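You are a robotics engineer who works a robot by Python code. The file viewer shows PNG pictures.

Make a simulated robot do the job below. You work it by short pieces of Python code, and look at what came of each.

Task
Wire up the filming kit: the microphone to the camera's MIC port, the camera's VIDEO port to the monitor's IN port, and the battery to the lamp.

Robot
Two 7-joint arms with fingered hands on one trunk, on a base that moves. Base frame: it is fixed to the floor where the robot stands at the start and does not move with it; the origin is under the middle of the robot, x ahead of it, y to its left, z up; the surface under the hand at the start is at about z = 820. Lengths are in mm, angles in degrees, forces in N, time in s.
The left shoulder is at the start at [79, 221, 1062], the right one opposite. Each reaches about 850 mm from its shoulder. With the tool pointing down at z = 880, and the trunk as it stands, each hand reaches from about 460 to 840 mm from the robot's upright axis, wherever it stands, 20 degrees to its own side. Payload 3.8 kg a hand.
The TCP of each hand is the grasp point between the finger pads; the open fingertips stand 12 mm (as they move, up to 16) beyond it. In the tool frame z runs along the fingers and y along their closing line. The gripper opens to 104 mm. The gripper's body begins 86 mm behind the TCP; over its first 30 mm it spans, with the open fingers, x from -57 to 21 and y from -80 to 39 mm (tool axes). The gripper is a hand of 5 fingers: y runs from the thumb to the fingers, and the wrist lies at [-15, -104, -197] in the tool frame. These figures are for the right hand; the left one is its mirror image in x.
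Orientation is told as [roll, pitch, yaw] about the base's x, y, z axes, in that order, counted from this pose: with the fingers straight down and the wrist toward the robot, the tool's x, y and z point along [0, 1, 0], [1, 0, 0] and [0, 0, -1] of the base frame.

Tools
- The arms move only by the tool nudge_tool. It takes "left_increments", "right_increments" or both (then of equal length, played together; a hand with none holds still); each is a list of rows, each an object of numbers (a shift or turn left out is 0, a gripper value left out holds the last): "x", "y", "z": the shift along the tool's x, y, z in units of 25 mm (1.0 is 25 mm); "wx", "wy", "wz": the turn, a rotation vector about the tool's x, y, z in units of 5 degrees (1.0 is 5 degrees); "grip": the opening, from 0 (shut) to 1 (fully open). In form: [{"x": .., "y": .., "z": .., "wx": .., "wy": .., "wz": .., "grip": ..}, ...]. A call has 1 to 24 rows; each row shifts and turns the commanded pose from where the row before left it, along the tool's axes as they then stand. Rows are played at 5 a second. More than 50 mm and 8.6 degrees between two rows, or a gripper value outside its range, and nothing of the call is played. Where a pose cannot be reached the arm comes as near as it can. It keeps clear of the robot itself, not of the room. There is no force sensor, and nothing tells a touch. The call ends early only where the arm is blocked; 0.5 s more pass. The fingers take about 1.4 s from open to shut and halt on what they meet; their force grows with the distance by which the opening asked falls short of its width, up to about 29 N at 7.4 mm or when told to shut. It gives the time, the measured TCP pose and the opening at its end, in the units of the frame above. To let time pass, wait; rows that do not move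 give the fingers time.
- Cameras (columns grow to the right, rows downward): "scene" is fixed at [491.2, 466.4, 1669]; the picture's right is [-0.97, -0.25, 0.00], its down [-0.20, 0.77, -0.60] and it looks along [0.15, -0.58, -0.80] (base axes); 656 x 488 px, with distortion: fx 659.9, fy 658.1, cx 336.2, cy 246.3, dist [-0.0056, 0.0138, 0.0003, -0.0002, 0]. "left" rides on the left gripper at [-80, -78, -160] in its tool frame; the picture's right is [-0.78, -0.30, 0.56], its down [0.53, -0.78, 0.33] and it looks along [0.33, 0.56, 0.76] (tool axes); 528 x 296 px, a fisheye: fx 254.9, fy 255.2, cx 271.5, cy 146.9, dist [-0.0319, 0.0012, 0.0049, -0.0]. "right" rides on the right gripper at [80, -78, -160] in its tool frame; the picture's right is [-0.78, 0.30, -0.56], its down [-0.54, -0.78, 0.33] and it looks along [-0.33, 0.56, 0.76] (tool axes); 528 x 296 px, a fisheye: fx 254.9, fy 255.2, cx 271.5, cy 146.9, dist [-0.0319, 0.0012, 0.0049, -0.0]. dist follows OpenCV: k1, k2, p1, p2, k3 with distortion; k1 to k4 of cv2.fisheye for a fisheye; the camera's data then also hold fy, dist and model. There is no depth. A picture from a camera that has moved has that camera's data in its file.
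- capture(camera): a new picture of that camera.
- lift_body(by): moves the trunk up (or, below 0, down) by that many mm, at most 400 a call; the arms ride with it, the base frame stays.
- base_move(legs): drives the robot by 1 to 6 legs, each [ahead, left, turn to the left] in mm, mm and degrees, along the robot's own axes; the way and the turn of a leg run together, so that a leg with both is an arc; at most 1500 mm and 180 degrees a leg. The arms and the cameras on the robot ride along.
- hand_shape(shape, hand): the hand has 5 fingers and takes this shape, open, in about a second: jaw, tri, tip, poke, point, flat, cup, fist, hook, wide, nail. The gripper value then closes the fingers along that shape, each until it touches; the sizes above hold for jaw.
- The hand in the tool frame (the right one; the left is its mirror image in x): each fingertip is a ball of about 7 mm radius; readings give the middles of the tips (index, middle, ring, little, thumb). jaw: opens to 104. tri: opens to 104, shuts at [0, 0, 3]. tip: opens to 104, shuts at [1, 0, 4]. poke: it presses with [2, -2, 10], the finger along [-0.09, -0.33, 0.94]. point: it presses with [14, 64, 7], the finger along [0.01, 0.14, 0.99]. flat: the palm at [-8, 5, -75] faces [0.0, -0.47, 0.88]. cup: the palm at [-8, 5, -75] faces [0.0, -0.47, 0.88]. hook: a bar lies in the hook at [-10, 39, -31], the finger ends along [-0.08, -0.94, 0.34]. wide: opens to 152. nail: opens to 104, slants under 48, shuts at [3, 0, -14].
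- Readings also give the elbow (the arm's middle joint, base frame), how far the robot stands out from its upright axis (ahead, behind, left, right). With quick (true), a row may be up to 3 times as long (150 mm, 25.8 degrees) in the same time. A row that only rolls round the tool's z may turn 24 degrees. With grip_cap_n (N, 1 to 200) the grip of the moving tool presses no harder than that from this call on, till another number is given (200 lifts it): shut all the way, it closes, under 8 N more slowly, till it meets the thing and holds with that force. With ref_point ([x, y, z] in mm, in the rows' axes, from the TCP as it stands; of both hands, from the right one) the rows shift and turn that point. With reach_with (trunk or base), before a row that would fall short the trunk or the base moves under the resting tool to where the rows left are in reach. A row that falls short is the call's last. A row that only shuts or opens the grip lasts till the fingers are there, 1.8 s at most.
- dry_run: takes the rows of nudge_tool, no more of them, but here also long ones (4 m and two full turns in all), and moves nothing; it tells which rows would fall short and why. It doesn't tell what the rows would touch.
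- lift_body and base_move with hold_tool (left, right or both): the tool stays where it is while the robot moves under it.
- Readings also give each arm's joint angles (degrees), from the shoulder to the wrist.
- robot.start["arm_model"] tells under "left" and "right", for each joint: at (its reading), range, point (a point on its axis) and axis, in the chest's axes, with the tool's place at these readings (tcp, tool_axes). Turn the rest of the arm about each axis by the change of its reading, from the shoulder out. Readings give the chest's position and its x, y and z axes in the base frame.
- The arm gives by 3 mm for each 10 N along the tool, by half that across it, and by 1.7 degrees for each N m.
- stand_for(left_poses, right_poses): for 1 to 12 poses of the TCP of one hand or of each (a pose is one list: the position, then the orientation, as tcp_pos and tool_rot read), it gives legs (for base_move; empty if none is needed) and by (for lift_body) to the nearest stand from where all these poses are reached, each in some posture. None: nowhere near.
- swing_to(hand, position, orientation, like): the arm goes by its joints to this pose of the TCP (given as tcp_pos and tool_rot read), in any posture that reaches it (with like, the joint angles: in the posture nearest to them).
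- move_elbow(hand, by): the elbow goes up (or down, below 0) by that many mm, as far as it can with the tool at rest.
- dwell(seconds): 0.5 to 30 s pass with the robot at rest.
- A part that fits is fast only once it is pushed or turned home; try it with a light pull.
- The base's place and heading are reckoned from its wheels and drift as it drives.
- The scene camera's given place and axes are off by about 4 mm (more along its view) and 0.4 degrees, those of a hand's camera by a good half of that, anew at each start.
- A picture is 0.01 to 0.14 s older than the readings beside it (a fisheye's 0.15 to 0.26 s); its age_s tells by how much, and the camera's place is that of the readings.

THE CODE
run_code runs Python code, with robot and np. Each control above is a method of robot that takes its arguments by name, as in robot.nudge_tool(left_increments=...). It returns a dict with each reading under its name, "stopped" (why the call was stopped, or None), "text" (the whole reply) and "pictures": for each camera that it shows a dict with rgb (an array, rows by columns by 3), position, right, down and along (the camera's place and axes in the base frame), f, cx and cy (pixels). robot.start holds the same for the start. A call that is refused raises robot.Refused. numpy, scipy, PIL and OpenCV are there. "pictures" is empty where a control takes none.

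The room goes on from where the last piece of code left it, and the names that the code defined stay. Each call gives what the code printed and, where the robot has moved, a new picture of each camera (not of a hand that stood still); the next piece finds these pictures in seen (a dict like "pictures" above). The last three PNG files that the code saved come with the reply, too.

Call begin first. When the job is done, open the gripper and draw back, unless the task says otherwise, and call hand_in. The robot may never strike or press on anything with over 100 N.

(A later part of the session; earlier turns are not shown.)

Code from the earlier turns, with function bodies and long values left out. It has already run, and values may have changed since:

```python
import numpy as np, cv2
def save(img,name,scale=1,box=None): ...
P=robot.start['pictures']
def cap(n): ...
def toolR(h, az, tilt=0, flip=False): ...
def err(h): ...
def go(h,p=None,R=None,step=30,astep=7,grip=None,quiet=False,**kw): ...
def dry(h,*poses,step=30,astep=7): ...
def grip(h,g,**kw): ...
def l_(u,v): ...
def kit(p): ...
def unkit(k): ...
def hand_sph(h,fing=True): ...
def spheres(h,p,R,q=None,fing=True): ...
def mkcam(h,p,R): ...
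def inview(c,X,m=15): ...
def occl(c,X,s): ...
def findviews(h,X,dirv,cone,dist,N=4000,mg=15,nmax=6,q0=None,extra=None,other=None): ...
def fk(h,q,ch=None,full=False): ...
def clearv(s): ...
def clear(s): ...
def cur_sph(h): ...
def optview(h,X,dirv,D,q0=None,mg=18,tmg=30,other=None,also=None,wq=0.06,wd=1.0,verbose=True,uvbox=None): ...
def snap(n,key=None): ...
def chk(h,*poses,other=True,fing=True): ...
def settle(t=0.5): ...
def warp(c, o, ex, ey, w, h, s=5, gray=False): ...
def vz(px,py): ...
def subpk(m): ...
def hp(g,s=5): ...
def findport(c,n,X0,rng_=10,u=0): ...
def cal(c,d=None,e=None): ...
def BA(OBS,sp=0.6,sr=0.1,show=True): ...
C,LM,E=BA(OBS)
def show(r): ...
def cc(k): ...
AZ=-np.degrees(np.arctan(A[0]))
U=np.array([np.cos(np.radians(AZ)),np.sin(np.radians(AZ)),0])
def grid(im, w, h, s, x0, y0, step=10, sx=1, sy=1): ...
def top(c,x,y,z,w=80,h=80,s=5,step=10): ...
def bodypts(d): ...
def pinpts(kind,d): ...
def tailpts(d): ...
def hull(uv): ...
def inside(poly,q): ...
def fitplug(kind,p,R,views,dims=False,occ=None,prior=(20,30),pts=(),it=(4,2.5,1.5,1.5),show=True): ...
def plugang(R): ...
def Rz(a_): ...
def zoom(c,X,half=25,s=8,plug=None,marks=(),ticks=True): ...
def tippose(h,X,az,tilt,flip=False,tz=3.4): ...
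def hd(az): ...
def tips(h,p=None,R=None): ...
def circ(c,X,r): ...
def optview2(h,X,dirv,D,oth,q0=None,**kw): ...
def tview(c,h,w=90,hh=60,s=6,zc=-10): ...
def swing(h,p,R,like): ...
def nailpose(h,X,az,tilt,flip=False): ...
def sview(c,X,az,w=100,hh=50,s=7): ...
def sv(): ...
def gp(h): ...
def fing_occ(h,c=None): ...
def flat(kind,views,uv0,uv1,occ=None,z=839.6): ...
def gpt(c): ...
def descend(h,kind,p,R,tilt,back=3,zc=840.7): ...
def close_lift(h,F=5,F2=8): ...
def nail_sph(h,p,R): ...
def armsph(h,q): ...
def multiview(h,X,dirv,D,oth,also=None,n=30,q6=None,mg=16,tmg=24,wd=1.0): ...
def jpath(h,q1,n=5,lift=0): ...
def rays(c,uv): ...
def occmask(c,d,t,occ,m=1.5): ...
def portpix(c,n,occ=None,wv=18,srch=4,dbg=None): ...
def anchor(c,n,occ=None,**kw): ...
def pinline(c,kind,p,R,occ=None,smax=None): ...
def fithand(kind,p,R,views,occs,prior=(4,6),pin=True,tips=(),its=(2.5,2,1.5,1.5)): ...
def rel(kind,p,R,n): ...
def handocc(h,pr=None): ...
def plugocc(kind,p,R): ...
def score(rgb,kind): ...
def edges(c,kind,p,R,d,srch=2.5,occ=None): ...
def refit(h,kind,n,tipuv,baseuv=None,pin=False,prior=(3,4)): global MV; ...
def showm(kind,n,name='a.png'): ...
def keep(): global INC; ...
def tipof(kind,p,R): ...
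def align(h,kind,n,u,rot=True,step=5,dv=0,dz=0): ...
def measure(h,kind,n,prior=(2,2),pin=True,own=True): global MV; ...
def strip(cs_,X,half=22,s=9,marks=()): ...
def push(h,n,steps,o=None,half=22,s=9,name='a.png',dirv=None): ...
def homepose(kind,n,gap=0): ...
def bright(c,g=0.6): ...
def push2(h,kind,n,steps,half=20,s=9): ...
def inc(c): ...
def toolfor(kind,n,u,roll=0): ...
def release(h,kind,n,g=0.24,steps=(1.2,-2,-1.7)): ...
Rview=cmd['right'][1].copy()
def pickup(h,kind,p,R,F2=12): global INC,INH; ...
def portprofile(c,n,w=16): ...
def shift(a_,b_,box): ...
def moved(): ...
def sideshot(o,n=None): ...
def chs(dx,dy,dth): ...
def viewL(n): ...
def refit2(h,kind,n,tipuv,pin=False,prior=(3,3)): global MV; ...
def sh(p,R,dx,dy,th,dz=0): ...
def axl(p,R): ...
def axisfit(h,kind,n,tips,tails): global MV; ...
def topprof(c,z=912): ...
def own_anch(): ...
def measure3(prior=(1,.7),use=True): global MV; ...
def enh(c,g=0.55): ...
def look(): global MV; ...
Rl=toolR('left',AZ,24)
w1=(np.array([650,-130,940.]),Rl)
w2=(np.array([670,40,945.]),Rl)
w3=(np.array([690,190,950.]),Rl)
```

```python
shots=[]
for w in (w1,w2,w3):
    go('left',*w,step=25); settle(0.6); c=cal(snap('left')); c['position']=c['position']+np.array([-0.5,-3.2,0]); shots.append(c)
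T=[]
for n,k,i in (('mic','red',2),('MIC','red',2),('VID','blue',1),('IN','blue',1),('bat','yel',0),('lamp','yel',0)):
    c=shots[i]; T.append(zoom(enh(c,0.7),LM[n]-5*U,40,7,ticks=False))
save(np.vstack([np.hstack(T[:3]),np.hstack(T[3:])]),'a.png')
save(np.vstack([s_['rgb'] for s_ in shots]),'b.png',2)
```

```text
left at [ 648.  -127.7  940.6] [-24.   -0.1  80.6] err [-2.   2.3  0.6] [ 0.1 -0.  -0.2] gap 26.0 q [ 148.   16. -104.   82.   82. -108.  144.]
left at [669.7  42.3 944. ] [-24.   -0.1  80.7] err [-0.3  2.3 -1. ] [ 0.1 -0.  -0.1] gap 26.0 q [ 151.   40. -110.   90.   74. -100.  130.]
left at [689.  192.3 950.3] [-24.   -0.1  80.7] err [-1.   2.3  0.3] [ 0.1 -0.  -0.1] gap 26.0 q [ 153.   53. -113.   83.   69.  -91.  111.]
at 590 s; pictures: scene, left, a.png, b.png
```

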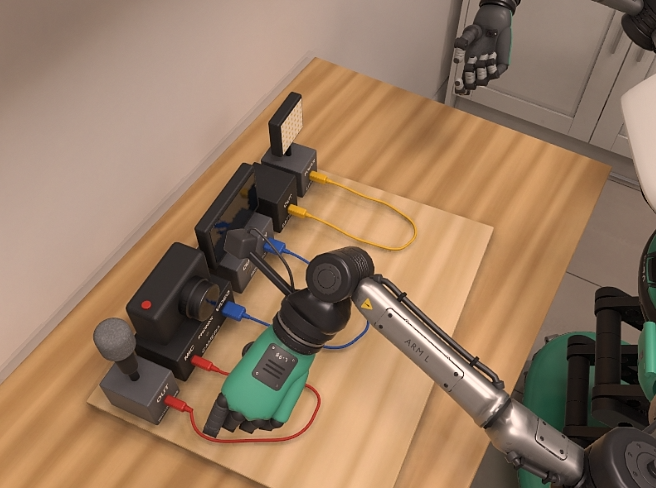

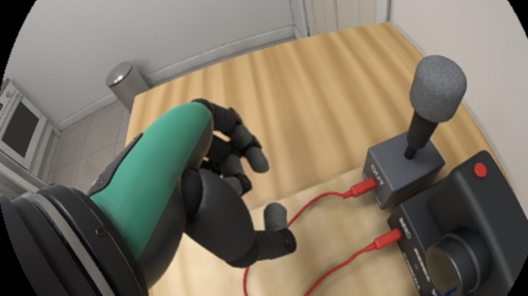

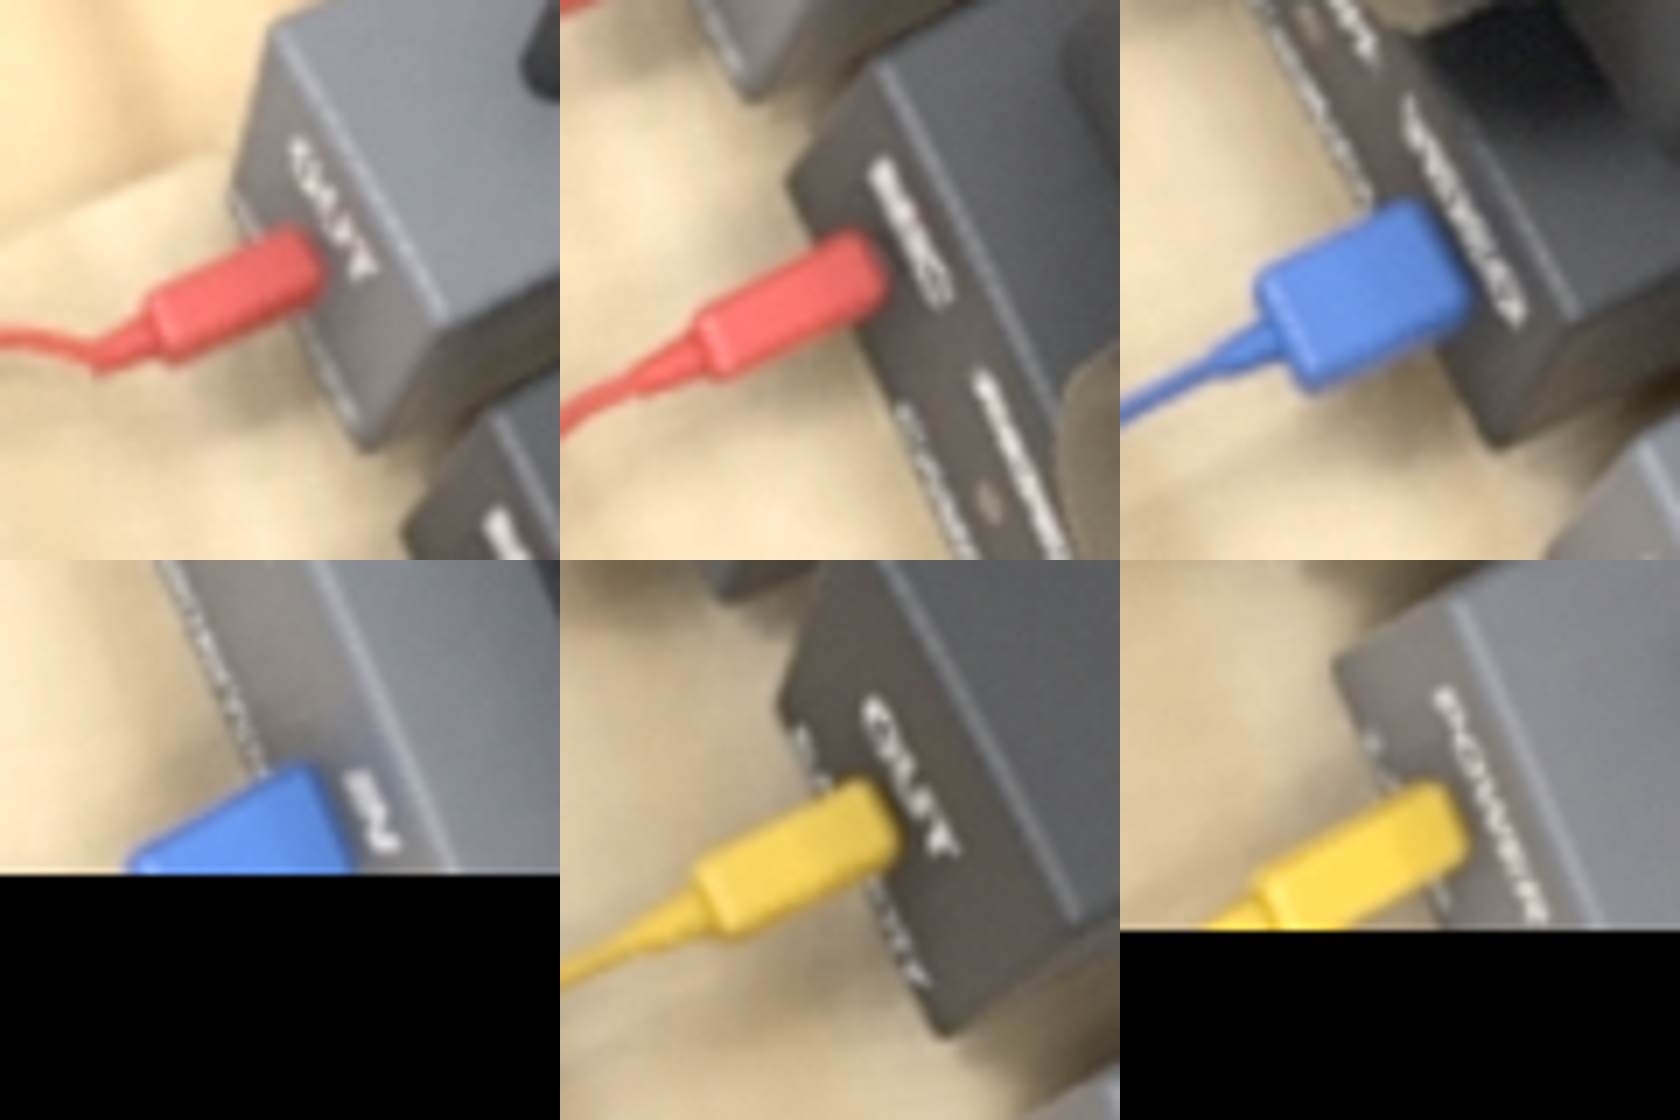

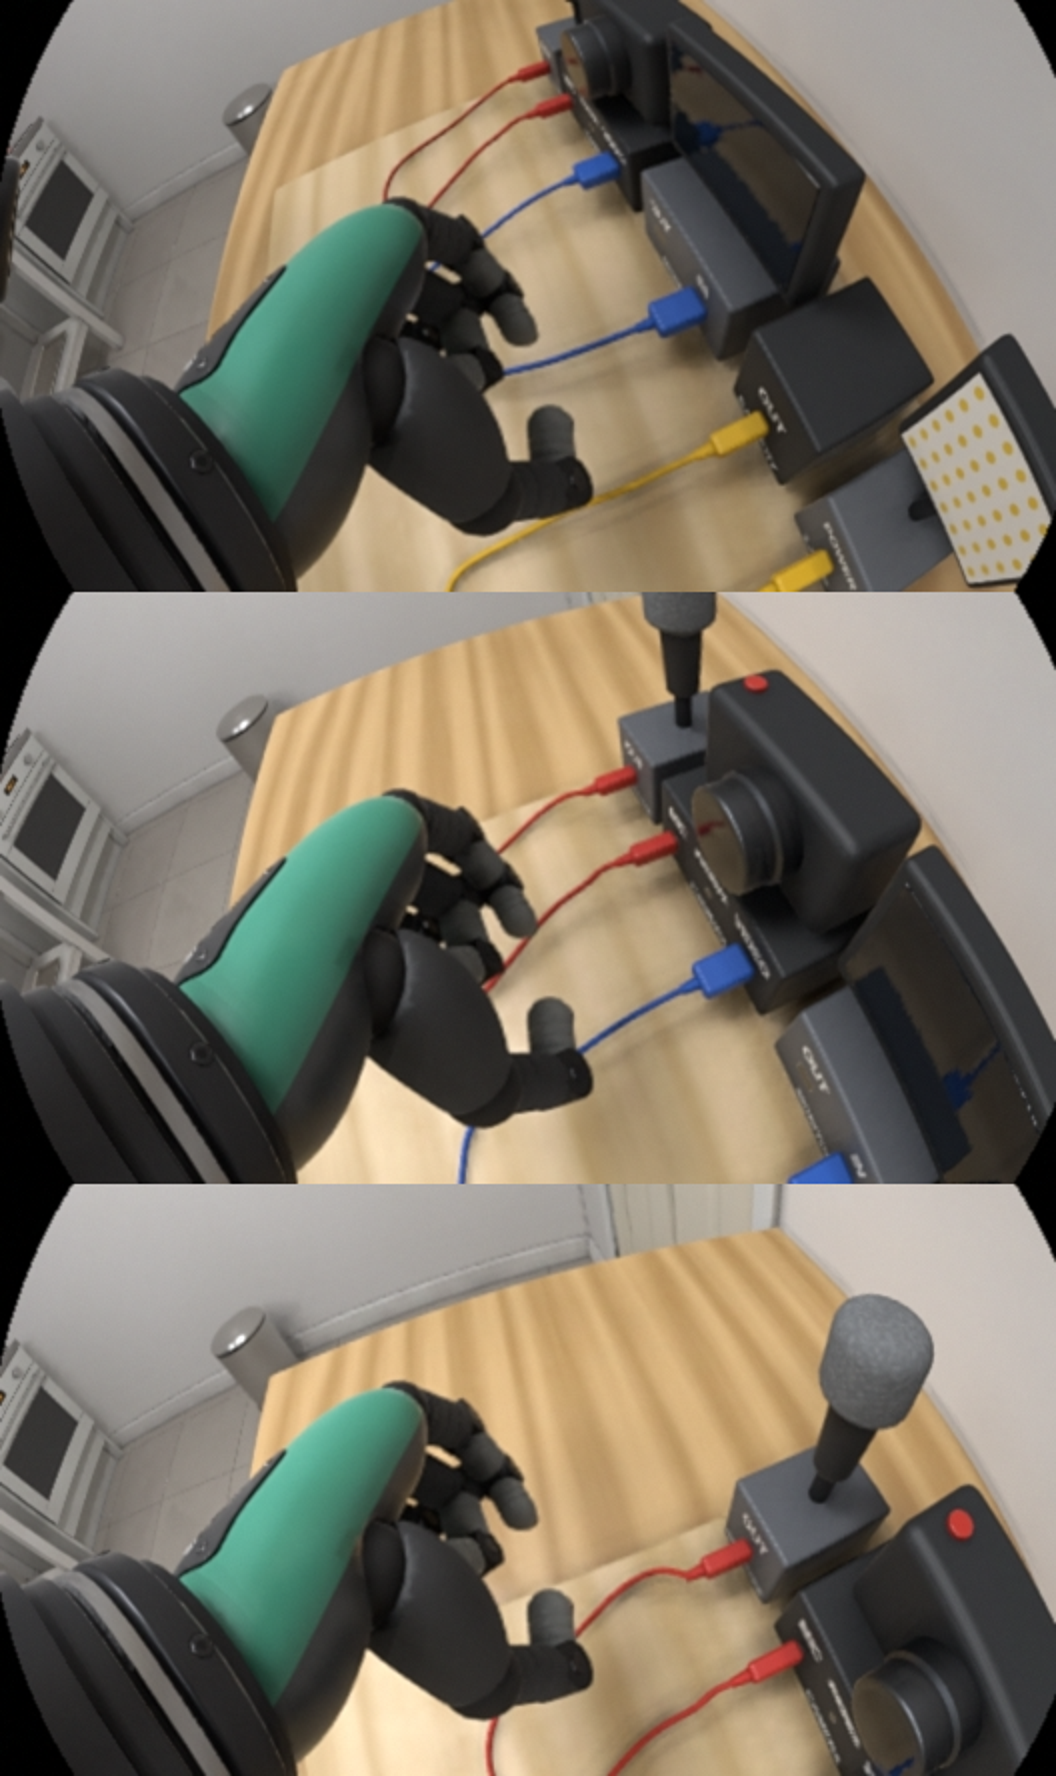

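```python
wl=(np.array([560,180,1010.]),toolR('left',AZ,10))
chk('left',wl,fing=True); go('left',*wl,step=25)
grip('left',1.0,grip_cap_n=200); grip('right',1.0,grip_cap_n=200); settle(3.0); moved()
cs=cal(snap('scene'))
T=[zoom(enh(cs,0.8),LM[n]-10*U,25,10,(k,*homepose(k,n)),ticks=False) for n,k in (('mic','red'),('MIC','red'),('VID','blue'),('IN','blue'),('bat','yel'),('lamp','yel'))]
save(np.vstack([np.hstack(T[:3]),np.hstack(T[3:])]),'a.png')
save(np.hstack([P['scene']['rgb'],cs['rgb']]),'b.png')
```

```text
seg table/dev/other [115. 127. 451.] ikerr 0.0 jmargin 0 q [ 167.   58. -113.   94.   77. -115.  103.]
left at [ 558.2  181.6 1010.7] [-9.8  0.2 80.8] err [-1.8  1.6  0.7] [-0.2  0.2  0. ] gap 26.0 q [ 167.   59. -112.   95.   77. -116.  103.]
left gap 93.2 [[-0.1, 59.7, 2.1], [8.9, -3.8, -47.4], [24.6, -7.6, -55.1], [37.6, -7.5, -62.1], [0.0, -60.0, 1.6]]
right gap 98.2 [[0.8, 54.7, 2.5], [-7.7, -3.6, -48.0], [-25.2, -7.8, -55.5], [-36.0, -7.4, -61.7], [0.6, -60.0, 2.4]]
{'redbtn': (np.float64(-0.06), np.float64(-0.04), 1.0), 'michead': (np.float64(-0.07), np.float64(-0.01), 1.0), 'camtop': (np.float64(-0.05), np.float64(-0.03), 1.0), 'boardcorner': (np.float64(-0.05), np.float64(-0.0), 1.0), 'lamp': (np.float64(-0.07), np.float64(-0.09), 1.0), 'table': (np.float64(0.02), np.float64(-0.01), 0.99), 'montop': (np.float64(-0.07), np.float64(-0.07), 0.98)}
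at 606 s; pictures: scene, right, left, a.png, b.png
```

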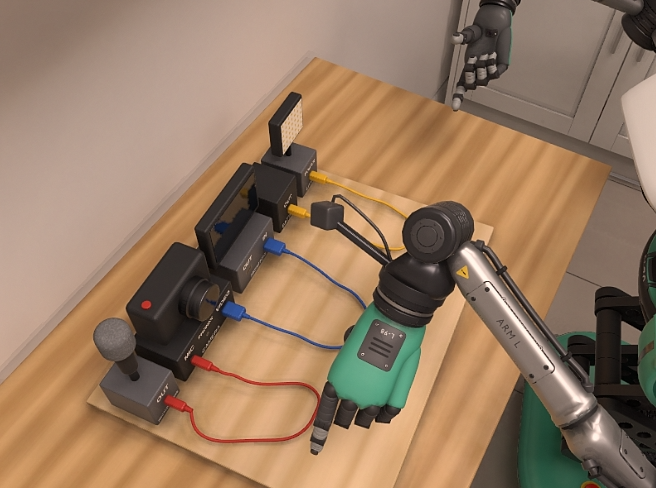

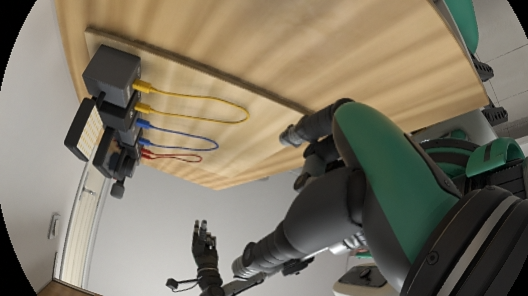

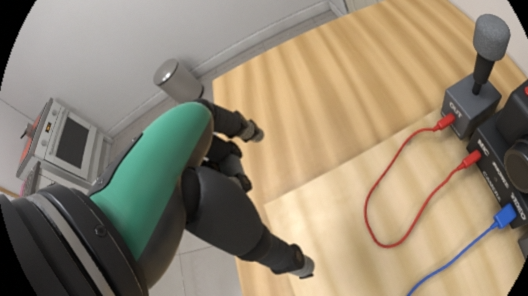

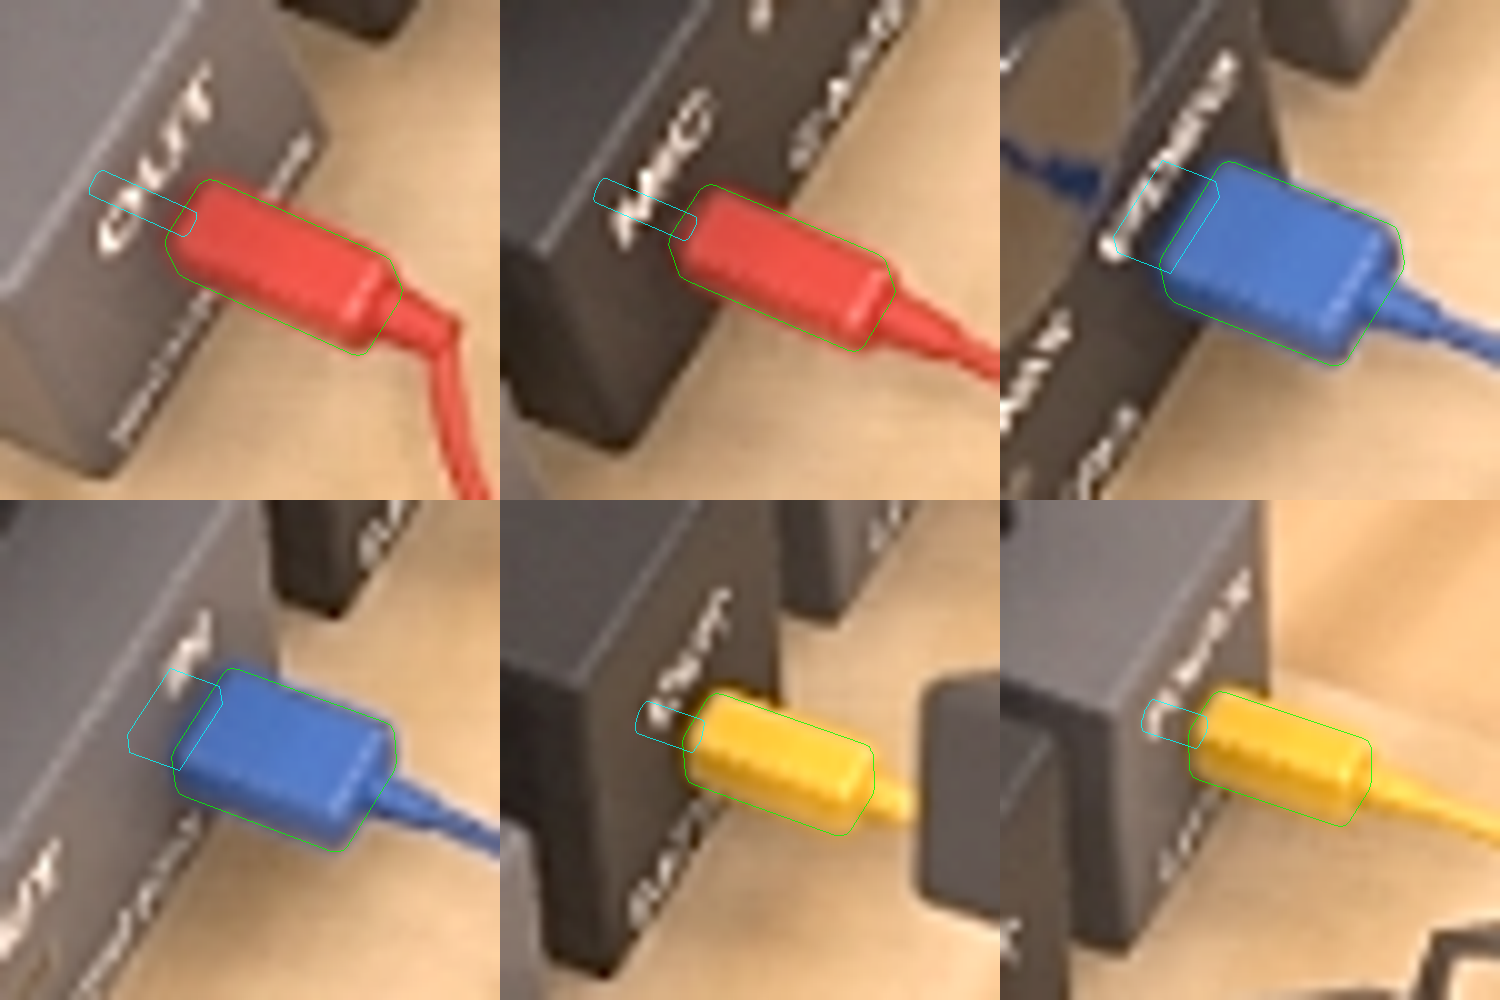

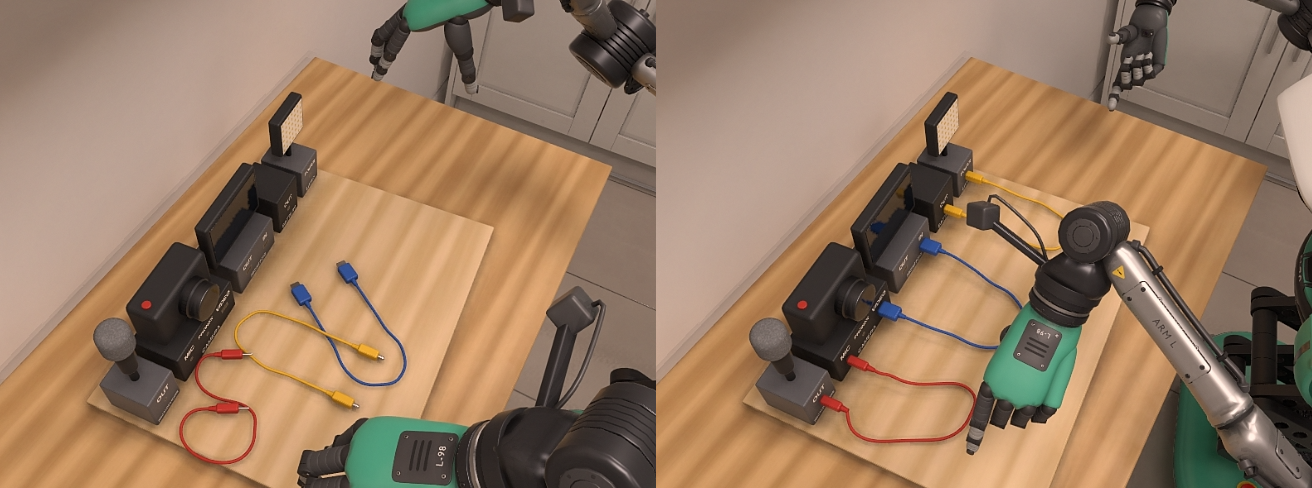

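Request:
hand_in()

```text
Handed in.
```

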